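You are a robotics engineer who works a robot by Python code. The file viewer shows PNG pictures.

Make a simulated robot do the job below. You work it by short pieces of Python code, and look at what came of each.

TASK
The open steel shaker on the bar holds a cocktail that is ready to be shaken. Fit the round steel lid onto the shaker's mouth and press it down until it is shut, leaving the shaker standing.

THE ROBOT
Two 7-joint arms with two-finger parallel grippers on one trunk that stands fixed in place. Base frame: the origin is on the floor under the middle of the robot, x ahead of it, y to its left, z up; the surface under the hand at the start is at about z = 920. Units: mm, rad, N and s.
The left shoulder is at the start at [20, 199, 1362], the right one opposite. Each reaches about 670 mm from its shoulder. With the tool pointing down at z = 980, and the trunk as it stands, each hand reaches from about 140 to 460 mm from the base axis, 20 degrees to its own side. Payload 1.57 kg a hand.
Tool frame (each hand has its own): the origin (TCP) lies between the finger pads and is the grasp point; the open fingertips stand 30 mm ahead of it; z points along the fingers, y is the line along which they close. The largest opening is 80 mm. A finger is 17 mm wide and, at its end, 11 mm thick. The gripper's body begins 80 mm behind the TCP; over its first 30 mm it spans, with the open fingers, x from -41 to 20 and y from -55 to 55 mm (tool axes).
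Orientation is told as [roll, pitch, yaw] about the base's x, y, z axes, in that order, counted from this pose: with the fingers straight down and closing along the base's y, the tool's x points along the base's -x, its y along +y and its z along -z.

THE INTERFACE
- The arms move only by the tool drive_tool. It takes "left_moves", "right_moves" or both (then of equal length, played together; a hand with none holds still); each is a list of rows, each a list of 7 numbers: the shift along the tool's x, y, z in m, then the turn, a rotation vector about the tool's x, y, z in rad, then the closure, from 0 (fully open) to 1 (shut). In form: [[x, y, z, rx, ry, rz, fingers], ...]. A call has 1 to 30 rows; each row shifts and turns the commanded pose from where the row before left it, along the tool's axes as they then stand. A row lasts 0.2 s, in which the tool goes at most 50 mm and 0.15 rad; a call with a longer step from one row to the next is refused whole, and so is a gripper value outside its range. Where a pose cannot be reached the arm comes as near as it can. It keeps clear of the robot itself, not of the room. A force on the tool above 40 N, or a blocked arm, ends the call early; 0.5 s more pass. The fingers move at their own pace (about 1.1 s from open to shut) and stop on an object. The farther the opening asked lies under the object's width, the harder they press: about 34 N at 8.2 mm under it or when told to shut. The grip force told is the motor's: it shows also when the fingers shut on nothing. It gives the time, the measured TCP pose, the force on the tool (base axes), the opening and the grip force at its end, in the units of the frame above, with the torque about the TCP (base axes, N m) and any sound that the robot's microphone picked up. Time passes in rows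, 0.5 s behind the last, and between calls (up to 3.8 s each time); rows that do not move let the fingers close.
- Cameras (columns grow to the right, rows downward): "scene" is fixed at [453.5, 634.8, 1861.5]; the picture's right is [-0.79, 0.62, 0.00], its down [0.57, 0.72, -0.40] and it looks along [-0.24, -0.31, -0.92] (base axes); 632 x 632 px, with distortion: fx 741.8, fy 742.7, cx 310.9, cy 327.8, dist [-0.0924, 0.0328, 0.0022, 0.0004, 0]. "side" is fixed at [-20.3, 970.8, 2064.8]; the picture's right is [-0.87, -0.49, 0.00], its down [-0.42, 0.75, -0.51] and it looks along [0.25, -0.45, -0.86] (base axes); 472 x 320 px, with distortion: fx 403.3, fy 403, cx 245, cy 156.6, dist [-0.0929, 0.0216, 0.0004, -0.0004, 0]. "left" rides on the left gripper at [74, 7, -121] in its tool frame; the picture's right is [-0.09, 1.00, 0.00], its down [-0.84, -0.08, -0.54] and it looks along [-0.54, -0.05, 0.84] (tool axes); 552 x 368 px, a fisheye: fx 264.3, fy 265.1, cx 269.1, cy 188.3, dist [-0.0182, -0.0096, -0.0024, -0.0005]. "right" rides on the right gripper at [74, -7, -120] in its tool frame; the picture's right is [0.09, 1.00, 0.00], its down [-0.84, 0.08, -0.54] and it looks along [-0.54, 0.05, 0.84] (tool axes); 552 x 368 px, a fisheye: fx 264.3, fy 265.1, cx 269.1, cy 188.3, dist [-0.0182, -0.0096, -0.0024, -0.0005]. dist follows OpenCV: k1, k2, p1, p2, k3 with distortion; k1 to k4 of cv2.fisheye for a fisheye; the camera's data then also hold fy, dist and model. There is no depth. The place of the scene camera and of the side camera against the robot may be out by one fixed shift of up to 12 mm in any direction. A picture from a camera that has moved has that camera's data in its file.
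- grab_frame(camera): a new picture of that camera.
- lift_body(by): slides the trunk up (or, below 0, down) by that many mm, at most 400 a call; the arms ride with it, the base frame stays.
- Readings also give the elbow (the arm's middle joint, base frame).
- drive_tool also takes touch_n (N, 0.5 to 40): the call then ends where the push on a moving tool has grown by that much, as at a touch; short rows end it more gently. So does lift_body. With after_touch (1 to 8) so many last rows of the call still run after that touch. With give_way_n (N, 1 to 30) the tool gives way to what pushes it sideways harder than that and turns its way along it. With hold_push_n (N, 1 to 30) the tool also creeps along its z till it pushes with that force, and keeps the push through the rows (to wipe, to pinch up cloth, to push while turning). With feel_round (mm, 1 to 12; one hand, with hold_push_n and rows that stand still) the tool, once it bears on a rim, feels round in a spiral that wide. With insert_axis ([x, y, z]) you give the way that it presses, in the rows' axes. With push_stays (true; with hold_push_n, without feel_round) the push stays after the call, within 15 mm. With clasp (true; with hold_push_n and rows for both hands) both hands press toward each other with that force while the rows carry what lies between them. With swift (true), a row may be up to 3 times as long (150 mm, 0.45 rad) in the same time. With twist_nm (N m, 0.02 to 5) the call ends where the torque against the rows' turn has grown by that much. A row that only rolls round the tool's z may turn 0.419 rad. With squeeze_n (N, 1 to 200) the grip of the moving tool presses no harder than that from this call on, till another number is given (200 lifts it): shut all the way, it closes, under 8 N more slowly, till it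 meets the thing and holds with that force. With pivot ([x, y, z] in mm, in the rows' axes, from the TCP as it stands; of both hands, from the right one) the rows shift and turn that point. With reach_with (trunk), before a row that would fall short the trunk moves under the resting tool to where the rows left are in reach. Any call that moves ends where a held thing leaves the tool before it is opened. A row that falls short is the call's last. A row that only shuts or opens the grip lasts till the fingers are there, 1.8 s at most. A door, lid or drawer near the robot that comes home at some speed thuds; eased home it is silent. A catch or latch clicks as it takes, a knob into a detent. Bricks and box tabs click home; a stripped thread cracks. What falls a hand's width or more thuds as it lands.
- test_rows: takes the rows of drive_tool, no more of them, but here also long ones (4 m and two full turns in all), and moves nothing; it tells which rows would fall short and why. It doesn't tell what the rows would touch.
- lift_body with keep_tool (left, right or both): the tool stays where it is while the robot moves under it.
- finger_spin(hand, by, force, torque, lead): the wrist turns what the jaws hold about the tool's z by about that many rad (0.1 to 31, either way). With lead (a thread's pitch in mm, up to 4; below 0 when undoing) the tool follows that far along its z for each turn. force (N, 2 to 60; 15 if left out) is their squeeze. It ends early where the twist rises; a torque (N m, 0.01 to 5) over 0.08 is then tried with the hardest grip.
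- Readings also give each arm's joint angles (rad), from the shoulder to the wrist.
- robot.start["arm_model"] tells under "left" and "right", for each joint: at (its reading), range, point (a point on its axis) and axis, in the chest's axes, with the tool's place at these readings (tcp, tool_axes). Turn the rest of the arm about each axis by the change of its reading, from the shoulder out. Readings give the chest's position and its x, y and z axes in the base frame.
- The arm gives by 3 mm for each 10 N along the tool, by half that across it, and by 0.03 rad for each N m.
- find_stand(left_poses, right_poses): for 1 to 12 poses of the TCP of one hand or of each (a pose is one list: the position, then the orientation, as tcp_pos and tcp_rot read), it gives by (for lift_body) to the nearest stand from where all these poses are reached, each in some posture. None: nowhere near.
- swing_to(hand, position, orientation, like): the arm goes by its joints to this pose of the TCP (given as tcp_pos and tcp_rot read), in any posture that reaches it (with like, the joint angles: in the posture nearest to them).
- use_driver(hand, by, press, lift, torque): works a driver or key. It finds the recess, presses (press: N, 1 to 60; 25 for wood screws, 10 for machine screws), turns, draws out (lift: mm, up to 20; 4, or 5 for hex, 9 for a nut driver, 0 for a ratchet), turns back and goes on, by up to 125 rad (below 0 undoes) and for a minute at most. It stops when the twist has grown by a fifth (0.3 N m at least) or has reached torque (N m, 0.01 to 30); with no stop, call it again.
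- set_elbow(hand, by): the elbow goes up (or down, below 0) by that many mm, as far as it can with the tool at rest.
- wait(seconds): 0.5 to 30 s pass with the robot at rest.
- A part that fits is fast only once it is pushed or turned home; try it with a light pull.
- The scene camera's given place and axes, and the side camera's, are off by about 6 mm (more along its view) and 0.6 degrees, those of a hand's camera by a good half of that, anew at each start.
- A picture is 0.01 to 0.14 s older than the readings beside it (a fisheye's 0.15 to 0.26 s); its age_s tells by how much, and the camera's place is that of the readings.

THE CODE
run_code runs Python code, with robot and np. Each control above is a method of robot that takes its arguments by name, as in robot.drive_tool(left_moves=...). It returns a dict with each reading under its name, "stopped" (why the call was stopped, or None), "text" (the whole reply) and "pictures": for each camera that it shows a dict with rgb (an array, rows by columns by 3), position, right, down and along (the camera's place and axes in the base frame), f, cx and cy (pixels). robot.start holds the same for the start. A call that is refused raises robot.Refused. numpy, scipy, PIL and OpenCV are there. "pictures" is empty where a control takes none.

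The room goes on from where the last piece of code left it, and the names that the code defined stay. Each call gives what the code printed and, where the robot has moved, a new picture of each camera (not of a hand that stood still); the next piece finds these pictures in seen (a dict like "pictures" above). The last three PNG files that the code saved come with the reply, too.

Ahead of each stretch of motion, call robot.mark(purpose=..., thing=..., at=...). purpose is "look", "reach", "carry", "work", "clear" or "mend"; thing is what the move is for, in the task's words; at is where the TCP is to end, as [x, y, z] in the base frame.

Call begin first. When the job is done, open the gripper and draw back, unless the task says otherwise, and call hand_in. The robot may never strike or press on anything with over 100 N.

Request:
begin()

```text
The code runs in /workdir/runs/start0.
clock: 0.0
left_tcp_pos: [272.2, 284.6, 1181.8]
left_tcp_rot: [0.001, 0.001, -0.001]
left_ft_force: [-0.8, 0.2, -0.8]
left_moment: [-0.01, -0.02, -0.01]
left_finger_gap: 80.0
left_finger_force: 0.0
left_joint angles: [0.949, 1.23, -0.721, 2.131, 1.538, -1.89, 0.81]
left_elbow: [108.6, 417.2, 1321.3]
right_tcp_pos: [291.5, 48.1, 1212.0]
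right_tcp_rot: [-0.001, -0.001, 0.0]
right_ft_force: [0.1, -0.3, -0.1]
right_moment: [-0.02, 0.0, 0.01]
right_finger_gap: 80.2
right_finger_force: 0.1
right_joint angles: [1.477, -0.061, -1.216, 1.508, -1.695, 1.922, -1.611]
right_elbow: [254.5, -158.6, 1349.2]
trunk travel left (down, up): [-737.0, 503.0]
chest position: [-1.0, 0.8, 1362.4]
chest axes: [[1.0, 0.0, 0.0], [0.0, 1.0, 0.0], [0.0, 0.0, 1.0]]
at 0 s; pictures: scene, right, left, side
```

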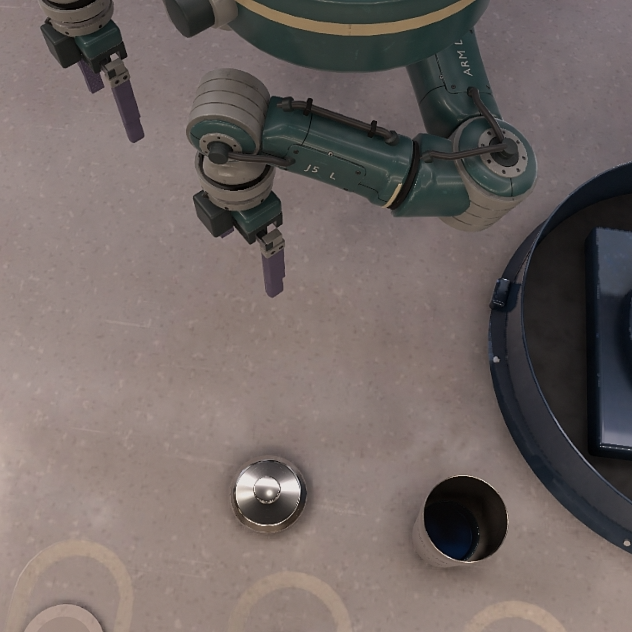

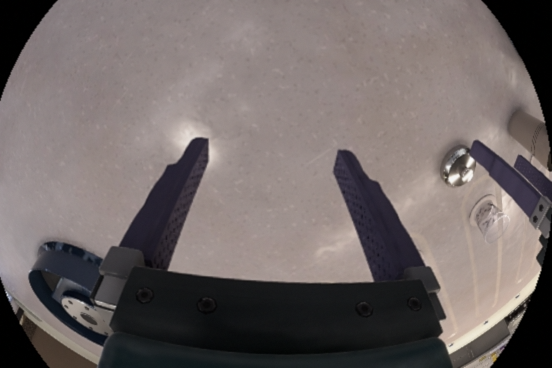

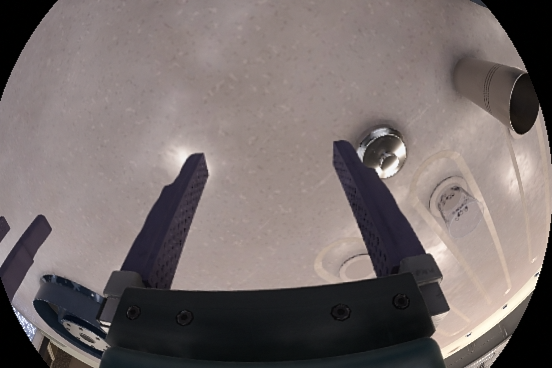

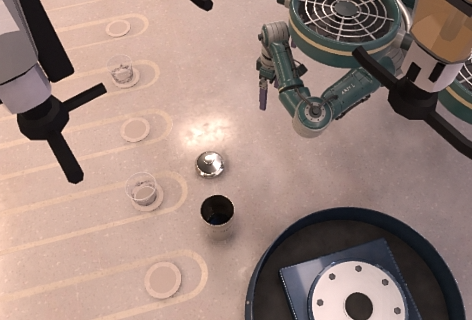

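```python
import numpy as np, cv2
from PIL import Image
S=robot.start
print(S.keys())
P=S['pictures']
for k,v in P.items():
    print(k,{a:(b if a!='rgb' else b.shape) for a,b in v.items()})
print(S['arm_model'])
def crop(p,box,s,name):
    im=Image.fromarray(p['rgb']).crop(box)
    im=im.resize((im.width*s,im.height*s),Image.BICUBIC); im.save(name)
crop(P['scene'],(210,430,530,590),4,'a.png')
crop(P['side'],(170,130,260,250),8,'b.png')
crop(P['left'],(340,40,552,200),5,'c.png')
```

```text
dict_keys(['stopped', 'text', 'clock', 'left_tcp_pos', 'left_tcp_rot', 'left_ft_force', 'left_moment', 'left_finger_gap', 'left_finger_force', 'left_joint angles', 'left_elbow', 'right_tcp_pos', 'right_tcp_rot', 'right_ft_force', 'right_moment', 'right_finger_gap', 'right_finger_force', 'right_joint angles', 'right_elbow', 'trunk travel left (down, up)', 'chest position', 'chest axes', 'pictures', 'arm_model'])
scene {'position': array([ 453.5,  634.8, 1861.5]), 'right': array([-0.7868,  0.6172,  0.    ]), 'down': array([ 0.5669,  0.7227, -0.3954]), 'along': array([-0.244 , -0.3111, -0.9185]), 'f': 741.8, 'cx': 310.9, 'cy': 327.8, 'fy': 742.7, 'dist': array([-0.0924,  0.0328,  0.0022,  0.0004,  0.    ]), 'model': 'radial', 'age_s': 0.098, 'rgb': (632, 632, 3)}
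right {'position': array([ 217.6,   39.9, 1332.9]), 'right': array([-9.100e-02,  9.959e-01, -8.000e-04]), 'down': array([0.8362, 0.0768, 0.5431]), 'along': array([ 0.5409,  0.0487, -0.8397]), 'f': 264.3, 'cx': 269.1, 'cy': 188.3, 'fy': 265.1, 'dist': array([-0.0182, -0.0096, -0.0024, -0.0005]), 'model': 'fisheye', 'age_s': 0.166, 'rgb': (368, 552, 3)}
left {'position': array([ 200.3,  289.6, 1302.9]), 'right': array([ 0.0916,  0.9958, -0.0012]), 'down': array([ 0.8379, -0.0763,  0.5404]), 'along': array([ 0.5381, -0.0504, -0.8413]), 'f': 264.3, 'cx': 269.1, 'cy': 188.3, 'fy': 265.1, 'dist': array([-0.0182, -0.0096, -0.0024, -0.0005]), 'model': 'fisheye', 'age_s': 0.169, 'rgb': (368, 552, 3)}
side {'position': array([ -20.3,  970.8, 2064.8]), 'right': array([-0.8732, -0.4873,  0.    ]), 'down': array([-0.4192,  0.7511, -0.51  ]), 'along': array([ 0.2485, -0.4453, -0.8602]), 'f': 403.3, 'cx': 245.0, 'cy': 156.6, 'fy': 403.0, 'dist': array([-0.0929,  0.0216,  0.0004, -0.0004,  0.    ]), 'model': 'radial', 'age_s': 0.103, 'rgb': (320, 472, 3)}
{'left': {'at': [0.94928, 1.23081, -0.721, 2.1307, 1.53711, -1.88967, 0.80966], 'range': [[-1.15192, 2.96706], [-0.40143, 2.56563], [-2.56563, 2.56563], [0.03491, 2.51327], [-2.86234, 2.86234], [-2.00713, 2.00713], [-3.00197, 3.00197]], 'point': [[20.0, 137.8, 0.0], [20.0, 198.9, 0.0], [39.5, 266.6, -13.9], [109.6, 418.7, -40.0], [175.0, 388.0, -18.7], [273.4, 284.8, 28.4], [273.4, 284.8, -26.6]], 'axis': [[0.0, -1.0, 0.0], [0.5823, 0.0, 0.8129], [-0.2711, -0.9427, 0.1942], [0.1912, -0.2505, -0.949], [-0.6553, 0.6872, -0.3135], [-0.7239, -0.6899, 0.0009], [0.0007, 0.0005, 1.0]], 'slides': [False, False, False, False, False, False, False], 'tcp': [273.3, 284.7, -181.6], 'tool_axes': [[-1.0, -0.0002, 0.0007], [-0.0002, 1.0, -0.0005], [-0.0007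, -0.0005, -1.0]]}, 'right': {'at': [1.4762, -0.06178, -1.21719, 1.50762, -1.69489, 1.92161, -1.61076], 'range': [[-1.15192, 2.96706], [-0.40143, 2.56563], [-2.56563, 2.56563], [0.03491, 2.51327], [-2.86234, 2.86234], [-2.00713, 2.00713], [-3.00197, 3.00197]], 'point': [[20.0, -137.8, 0.0], [20.0, -198.9, 0.0], [91.3, -194.5, -6.8], [257.0, -159.6, -13.4], [285.7, -93.3, 7.9], [291.4, 47.6, 59.5], [291.4, 47.6, 4.5]], 'axis': [[0.0, -1.0, 0.0], [-0.0945, 0.0, -0.9955], [0.9936, 0.0618, -0.0943], [0.1099, -0.3457, 0.9319], [0.0379, 0.9383, 0.3436], [-0.9992, 0.0403, 0.0], [-0.0001, -0.0001, -1.0]], 'slides': [False, False, False, False, False, False, False], 'tcp': [291.4, 47.6, -150.5], 'tool_axes': [[-1.0, 0.0003, 0.0001], [0.0003, 1.0, -0.0001], [-0.0001, -0.0001, -1.0]]}}
at 0 s; pictures: a.png, b.png, c.png
```

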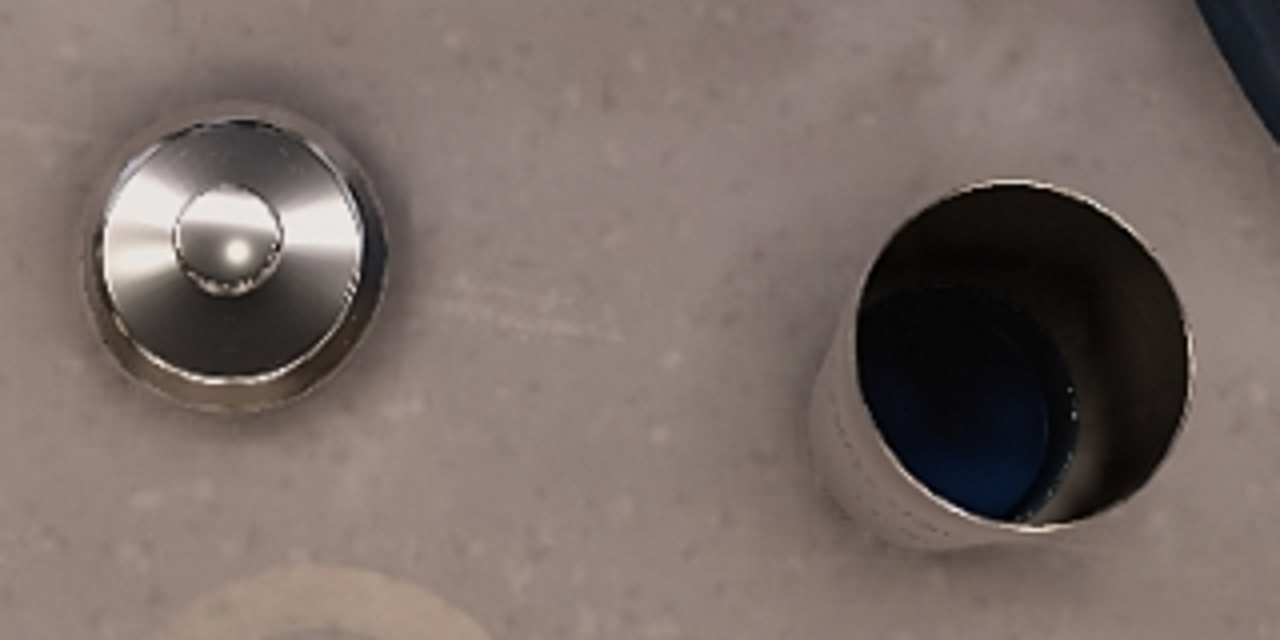

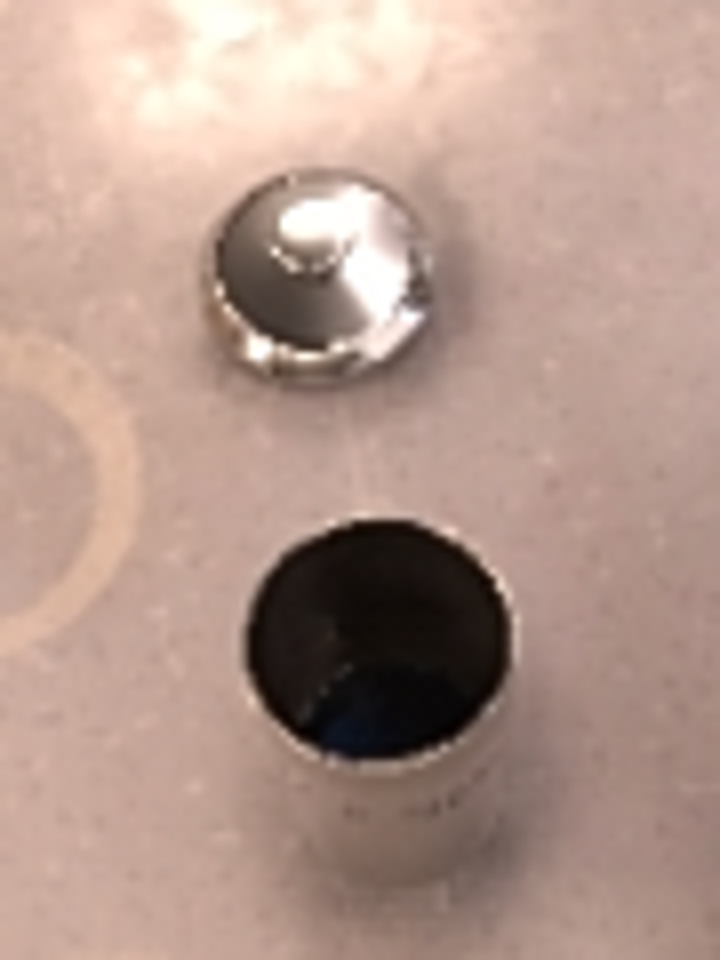

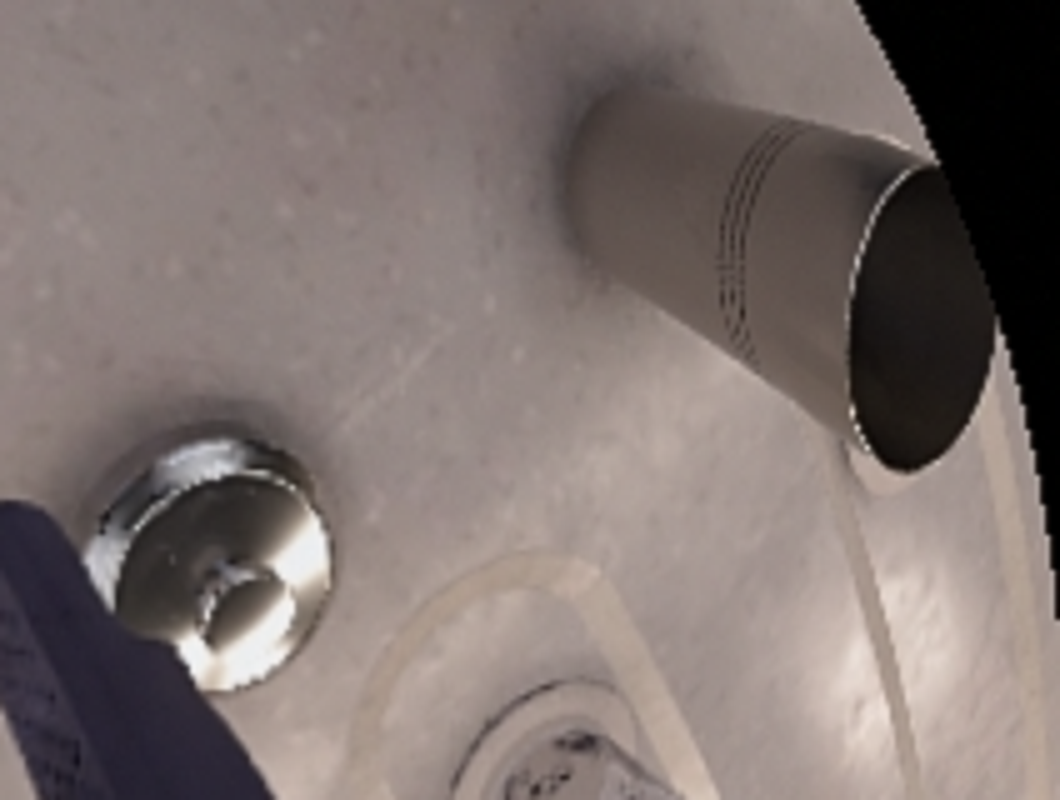

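```python
from scipy.optimize import least_squares
from scipy.spatial.transform import Rotation as Rot
def KR(p):
    K=np.array([[p['f'],0,p['cx']],[0,p['fy'],p['cy']],[0,0,1.]])
    R=np.array([p['right'],p['down'],p['along']],float)
    return K,R
def proj(p,X):
    K,R=KR(p); X=np.atleast_2d(X).astype(float)
    c=(X-p['position'])@R.T
    if p['model']=='fisheye':
        r=np.hypot(c[:,0],c[:,1]); th=np.arctan2(r,c[:,2]); k=p['dist']
        td=th*(1+k[0]*th**2+k[1]*th**4+k[2]*th**6+k[3]*th**8)
        return np.c_[p['f']*td*c[:,0]/r+p['cx'],p['fy']*td*c[:,1]/r+p['cy']]
    return cv2.projectPoints(c.reshape(-1,1,3),np.zeros(3),np.zeros(3),K,np.array(p['dist'],float))[0].reshape(-1,2)
def ray(p,uv):
    K,R=KR(p); uv=np.array(uv,float).reshape(-1,1,2)
    if p['model']=='fisheye': n=cv2.fisheye.undistortPoints(uv,K,np.array(p['dist'],float))
    else: n=cv2.undistortPoints(uv,K,np.array(p['dist'],float))
    d=np.c_[n.reshape(-1,2),np.ones(len(n))]@R
    return d/np.linalg.norm(d,axis=1)[:,None]
def onz(p,uv,z):
    d=ray(p,uv); return p['position']+d*((z-p['position'][2])/d[:,2])[:,None]
def tri(obs):
    A=np.zeros((3,3));b=np.zeros(3)
    for p,uv in obs:
        d=ray(p,uv)[0];M=np.eye(3)-np.outer(d,d);A+=M;b+=M@p['position']
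    X=np.linalg.solve(A,b)
    return X,[ (proj(p,X)[0]-uv).round(1) for p,uv in obs]
f=lambda box,s,u,v:np.array([box[0]+(u+.5)/s-.5,box[1]+(v+.5)/s-.5])
kn=[(P['scene'],f((210,430),4,229,236)),(P['side'],f((170,130),8,312,230)),(P['left'],f((340,40),5,252,622))]
print(tri(kn),tri(kn[:2]),tri([kn[0],kn[2]]))
mo=[(P['scene'],f((210,430),4,1023,355)),(P['side'],f((170,130),8,379,641)),(P['left'],f((340,40),5,925,315))]
print(tri(mo),tri(mo[:2]),tri([mo[0],mo[2]]))
crop(P['right'],(420,90,552,210),8,'a.png')
crop(P['left'],(345,115,420,190),12,'b.png')
crop(P['scene'],(220,445,320,545),10,'c.png')
```

```text
(array([390.82800196, 462.87390258, 964.15107301]), [array([-3. ,  0.9]), array([1.2, 0.7]), array([1.3, 0.7])]) (array([389.21224813, 468.25386426, 978.82532466]), [array([0.1, 1.2]), array([ 0.4, -0.2])]) (array([388.81277102, 462.51837907, 962.47756503]), [array([-1.7, -0.1]), array([ 0.9, -0.9])])
(array([ 249.24363003,  636.76299239, 1066.33646821]), [array([-1.7, -1.4]), array([0.9, 1.3]), array([0.6, 2.6])]) (array([ 250.93874203,  638.40669811, 1075.6738762 ]), [array([-0.1, -0.6]), array([-0.2,  0.1])]) (array([ 247.14471834,  639.213224  , 1062.29537391]), [array([ 0.6, -0.2]), array([-0.2,  0.4])])
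at 0 s; pictures: a.png, b.png, c.png
```

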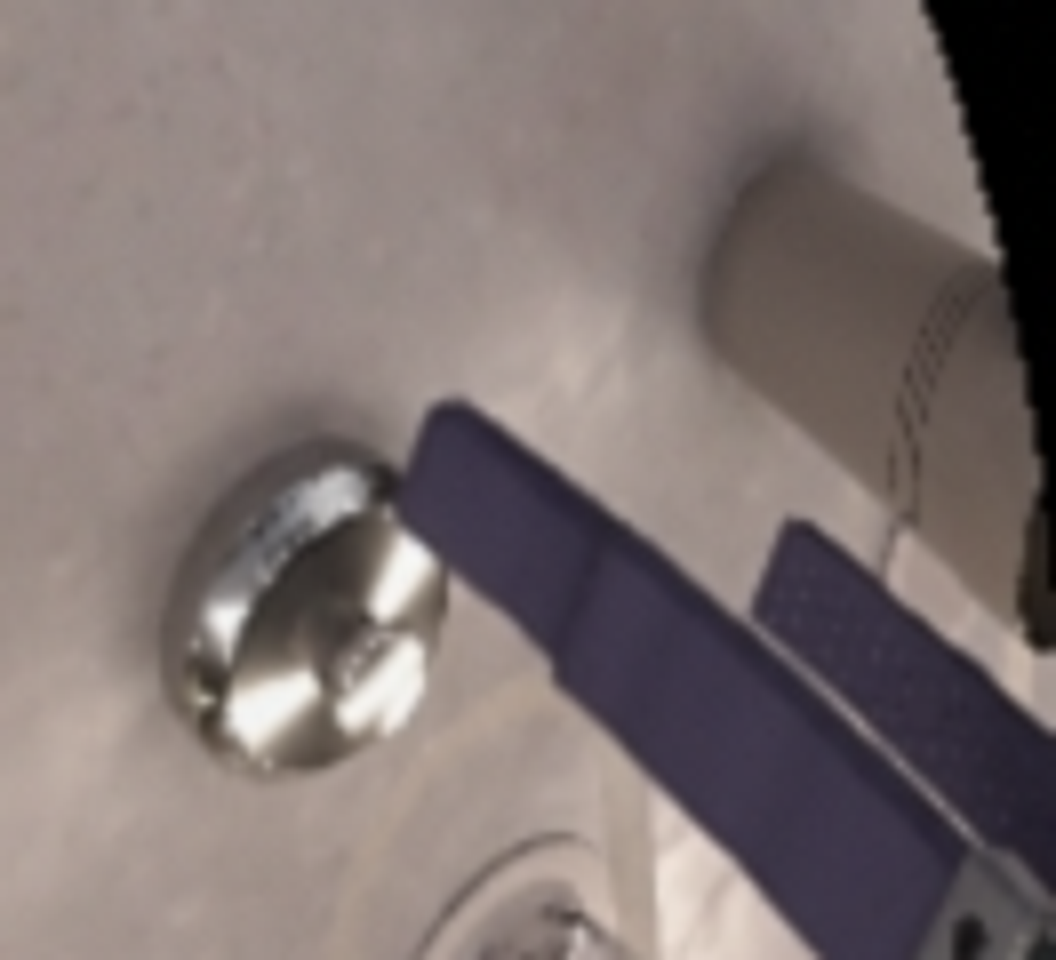

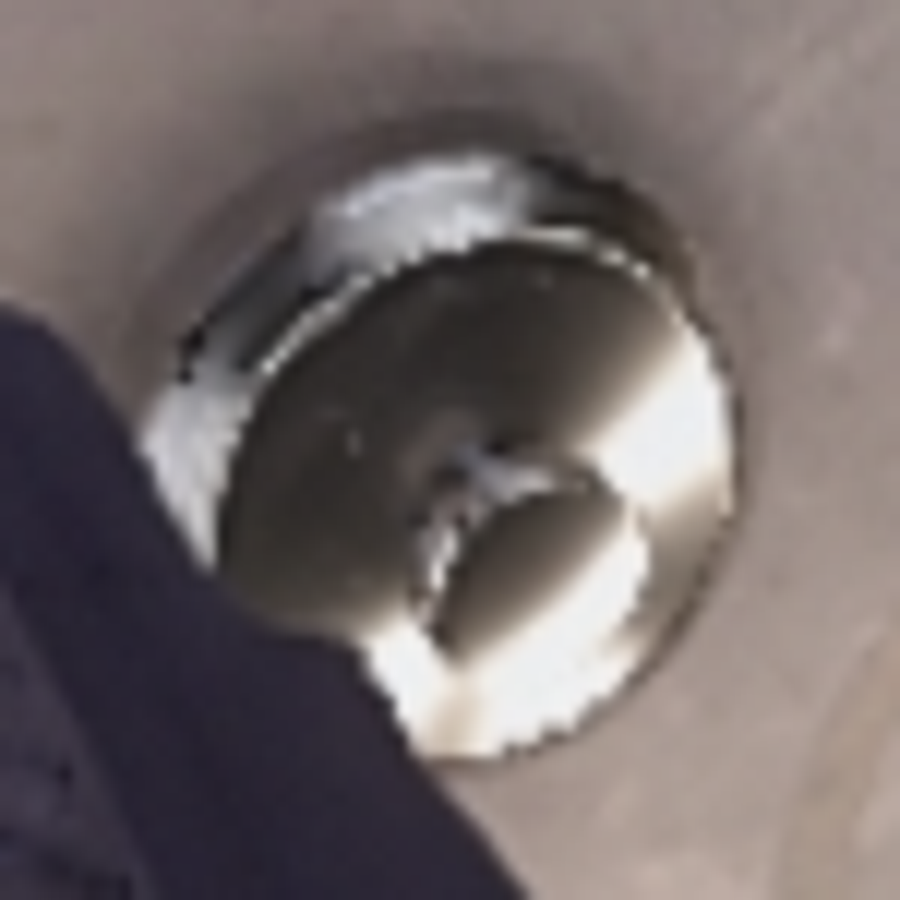

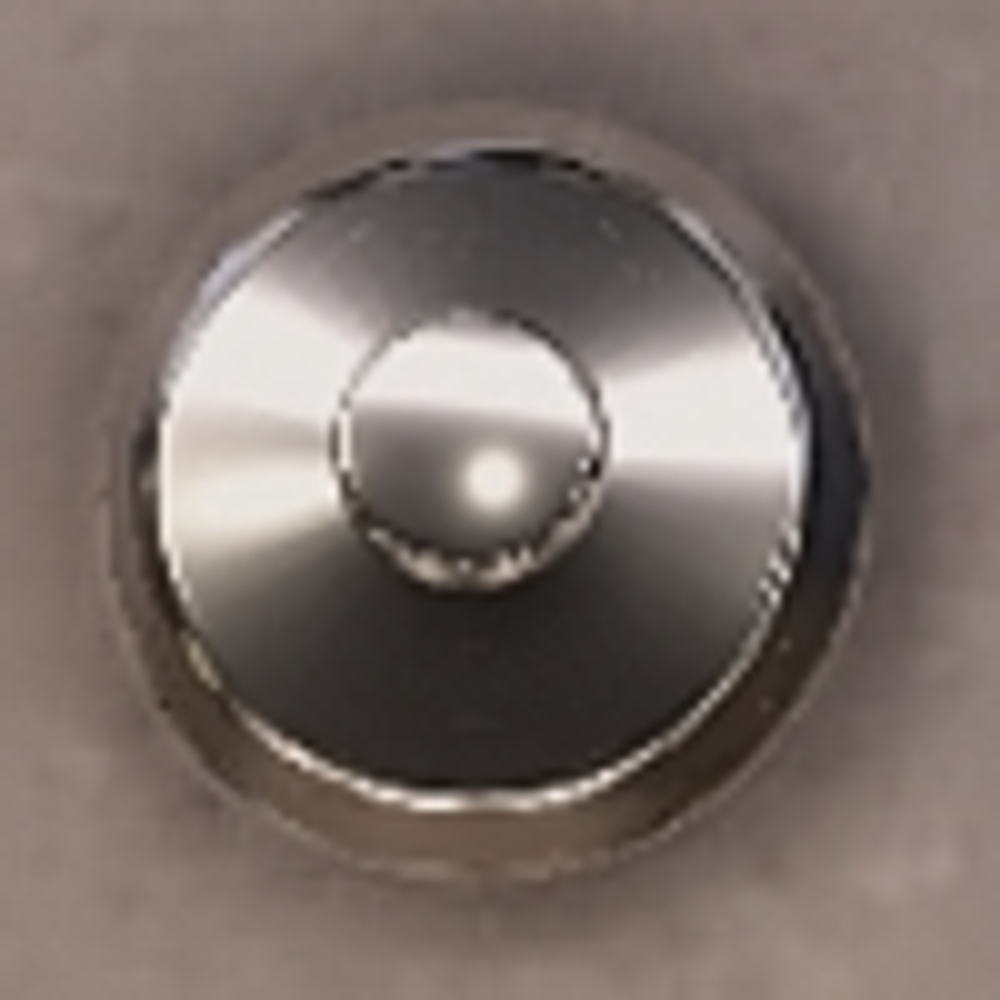

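```python
R0=np.diag([-1.,1,-1])
def Rtool(rpy): return Rot.from_euler('xyz',rpy).as_matrix()@R0
for t in (0,10,15,20,25):
    rpy=[0,-np.radians(t),np.radians(50)]
    z=Rtool(rpy)[:,2]
    ps=[list(np.array(p)-22*z)+rpy for p in ([390,463,957],[390,463,1100],[249,637,1140],[249,637,1080])]
    r=robot.find_stand(left_poses=ps)
    print(t,z.round(2),r['text'] if isinstance(r,dict) else r)
def rect(p,z=920,x0=50,x1=700,y0=150,y1=850,s=1.0):
    xs=np.arange(x1,x0,-s);ys=np.arange(y1,y0,-s)
    X,Y=np.meshgrid(xs,ys,indexing='ij')
    uv=proj(p,np.c_[X.ravel(),Y.ravel(),np.full(X.size,z)]).astype(np.float32).reshape(*X.shape,2)
    return cv2.remap(p['rgb'],uv[...,0],uv[...,1],cv2.INTER_CUBIC)
ims=[rect(P[k]) for k in ('scene','side','left','right')]
Image.fromarray(np.vstack([np.hstack(ims[:2]),np.hstack(ims[2:])])).save('a.png')
```

```text
0 [ 0.  0. -1.] by: None
10 [ 0.11  0.13 -0.98] by: None
15 [ 0.17  0.2  -0.97] by: 0.0
20 [ 0.22  0.26 -0.94] by: -100.0
25 [ 0.27  0.32 -0.91] by: -100.0
at 0 s; pictures: scene, side, a.png
```

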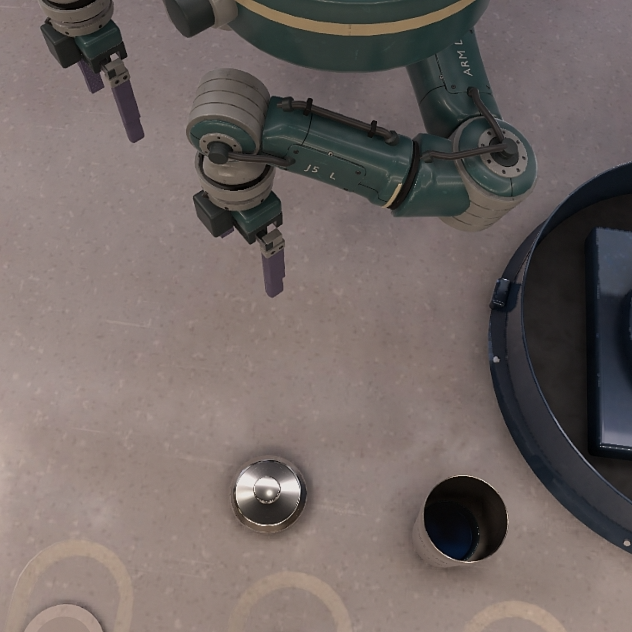

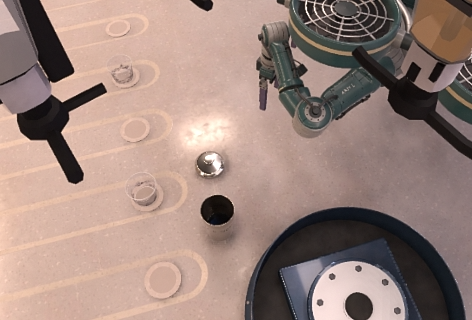

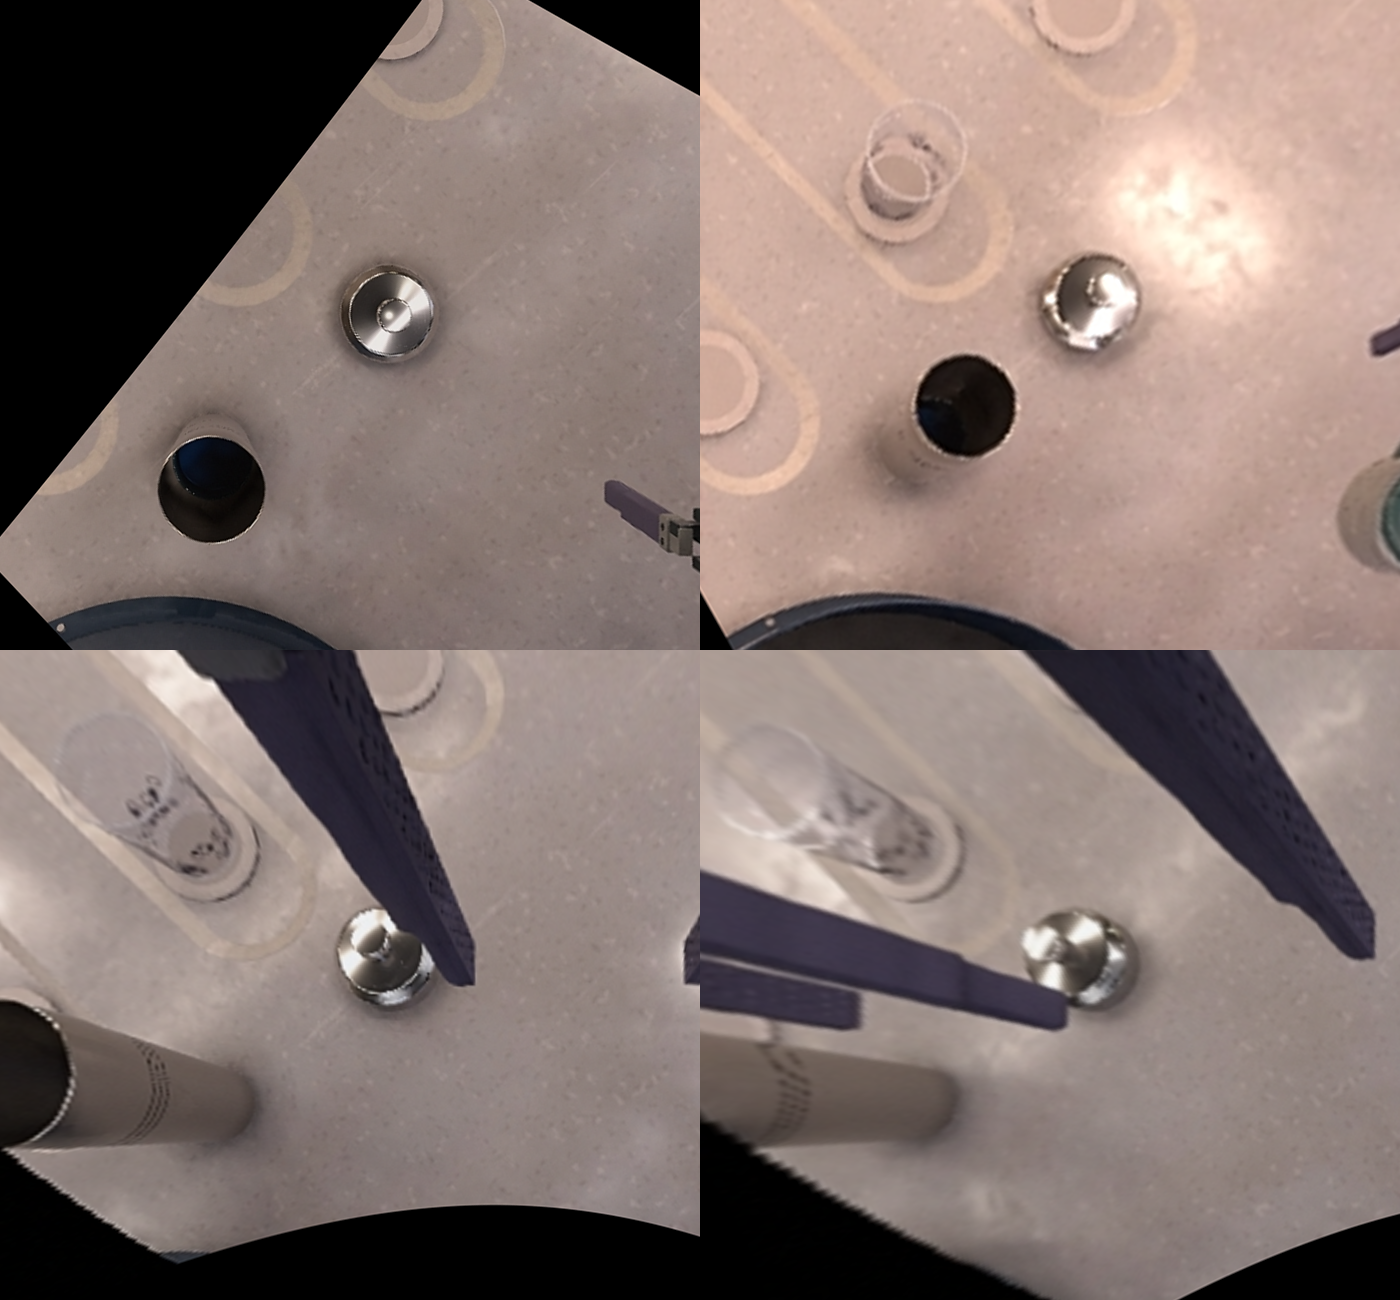

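```python
def mkrows(p,R,poses):
    rows=[]
    for q,Q,g in poses:
        q=np.array(q,float)
        rows.append([float(x) for x in list(R.T@(q-p)/1000)+list(Rot.from_matrix(R.T@Q).as_rotvec())+[g]])
        p,R=q,Q
    return rows
p0=np.array(S['left_tcp_pos']);Rc=Rtool(S['left_tcp_rot'])
for t in (15,17,20):
  for yaw in (40,50,60):
    Q=Rtool([0,-np.radians(t),np.radians(yaw)]);z=Q[:,2]
    ps=[(np.array(p)-22*z,Q,0.3) for p in (np.array([390,463,957])-60*z,[390,463,957],[390,463,1140],[249,637,1140],[249,637,1080])]
    r=robot.test_rows(left_moves=mkrows(p0,Rc,ps))
    print(t,yaw,r['text'])
```

```text
15 40 every row is in reach
15 50 every row is in reach
15 60 every row is in reach
17 40 every row is in reach
17 50 every row is in reach
17 60 every row is in reach
20 40 every row is in reach
20 50 every row is in reach
20 60 every row is in reach
at 0 s; pictures: scene, side
```

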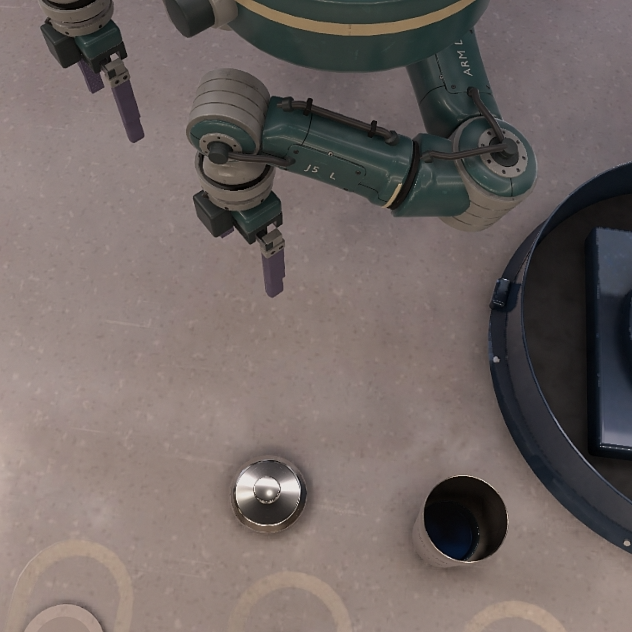

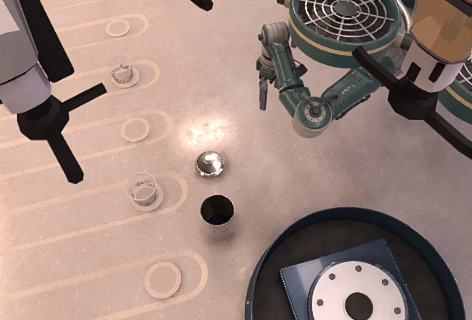

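```python
from scipy.spatial.transform import Slerp
RPY=[0,-np.radians(18),np.radians(52)]
Q=Rtool(RPY);zt=Q[:,2]
cmd={'p':p0.copy(),'R':Rc.copy(),'g':0.0}
def ease(n): 
    s=np.arange(1,n+1)/n; return s*s*(3-2*s)
def bez(pts,s):
    pts=[np.array(p,float) for p in pts]
    while len(pts)>1: pts=[(1-s)*a+s*b for a,b in zip(pts[:-1],pts[1:])]
    return pts[0]
def path(pts,Q,g,n):
    sl=Slerp([0,1],Rot.from_matrix([cmd['R'],Q]))
    return [(bez([cmd['p']]+list(pts),s),sl(s).as_matrix(),cmd['g']+(g-cmd['g'])*s) for s in ease(n)]
LOG=[]
def go(poses,**kw):
    r=robot.drive_tool(left_moves=mkrows(cmd['p'],cmd['R'],poses),**kw)
    if r['stopped']: cmd.update(p=np.array(r['left_tcp_pos']),R=Rtool(r['left_tcp_rot']),g=poses[-1][2])
    else: cmd.update(p=np.array(poses[-1][0],float),R=poses[-1][1],g=poses[-1][2])
    LOG.append(r)
    print('stopped',r['stopped']); print('\n'.join(l for l in r['text'].split('\n') if not l.startswith('right')))
    return r
pre=np.array([390,463,957])-80*zt
poses=path([pre-70*zt,pre],Q,0.25,14)
print(np.abs(np.array(mkrows(cmd['p'],cmd['R'],poses))).max(0),pre)
robot.mark(purpose='reach',thing='round steel lid',at=[float(x) for x in pre])
r=go(poses)
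```

```text
[0.0162178  0.01796237 0.01845312 0.01503775 0.03114222 0.09589014
 0.25      ] [ 374.78001131  443.51930283 1033.0845213 ]
stopped None
clock: 3.2
left_tcp_pos: [375.7, 443.8, 1031.9]
left_tcp_rot: [0.005, -0.314, 0.911]
left_ft_force: [0.2, 0.1, 0.1]
left_moment: [0.01, 0.02, -0.02]
left_finger_gap: 60.8
left_finger_force: 0.0
left_joint angles: [0.686, 1.065, -0.812, 1.34, 0.922, -1.286, 1.115]
left_elbow: [118.6, 398.4, 1270.6]
left joints allow a turn about the tool's z of: [4.189, -3.316]
trunk travel left (down, up): [-737.0, 503.0]
chest position: [-1.0, 0.8, 1362.4]
chest axes: [[1.0, 0.0, 0.0001], [0.0, 1.0, -0.0001], [-0.0001, 0.0001, 1.0]]
at 3 s; pictures: scene, left, side
```

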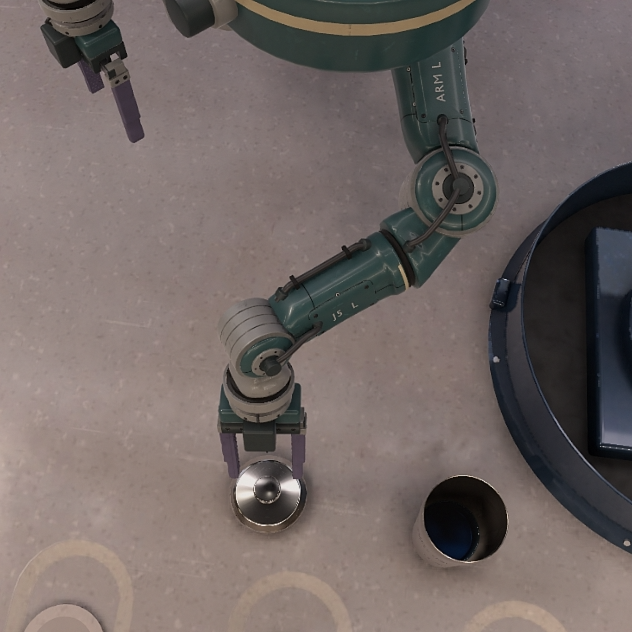

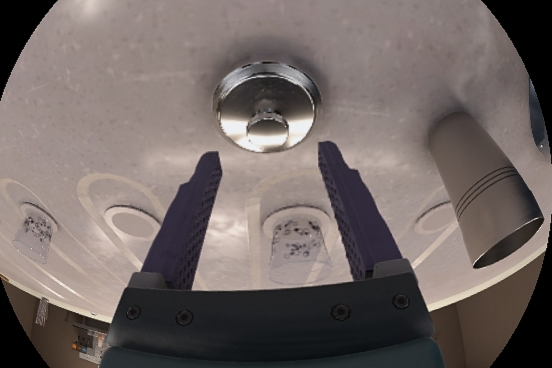

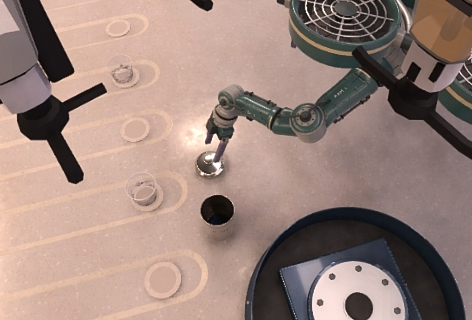

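```python
def avg(cam,n=6):
    fs=[robot.grab_frame(camera=cam) for _ in range(n)]
    p=dict(fs[-1]['pictures'][cam]); p['rgb']=np.mean([x['pictures'][cam]['rgb'] for x in fs],0).round().astype(np.uint8)
    p['read']={k:v for k,v in fs[-1].items() if k!='pictures'}
    return p
P1={k:avg(k) for k in ('scene','left','side')}
print(P1['left']['read'],{k:v for k,v in P1['left'].items() if k not in('rgb','read')})
crop(P1['left'],(195,45,345,175),8,'a.png')
crop(P1['left'],(420,100,552,280),6,'b.png')
crop(P1['scene'],(205,400,330,545),8,'c.png')
```

```text
{'stopped': None, 'text': 'taken', 'taken': ''} {'position': array([ 305.3,  362.2, 1125.3]), 'right': array([-0.7336,  0.6788,  0.0321]), 'down': array([0.448 , 0.4476, 0.774 ]), 'along': array([ 0.5109,  0.5822, -0.6325]), 'f': 264.3, 'cx': 269.1, 'cy': 188.3, 'fy': 265.1, 'dist': array([-0.0182, -0.0096, -0.0024, -0.0005]), 'model': 'fisheye', 'age_s': 0.173}
at 3 s; pictures: a.png, b.png, c.png
```

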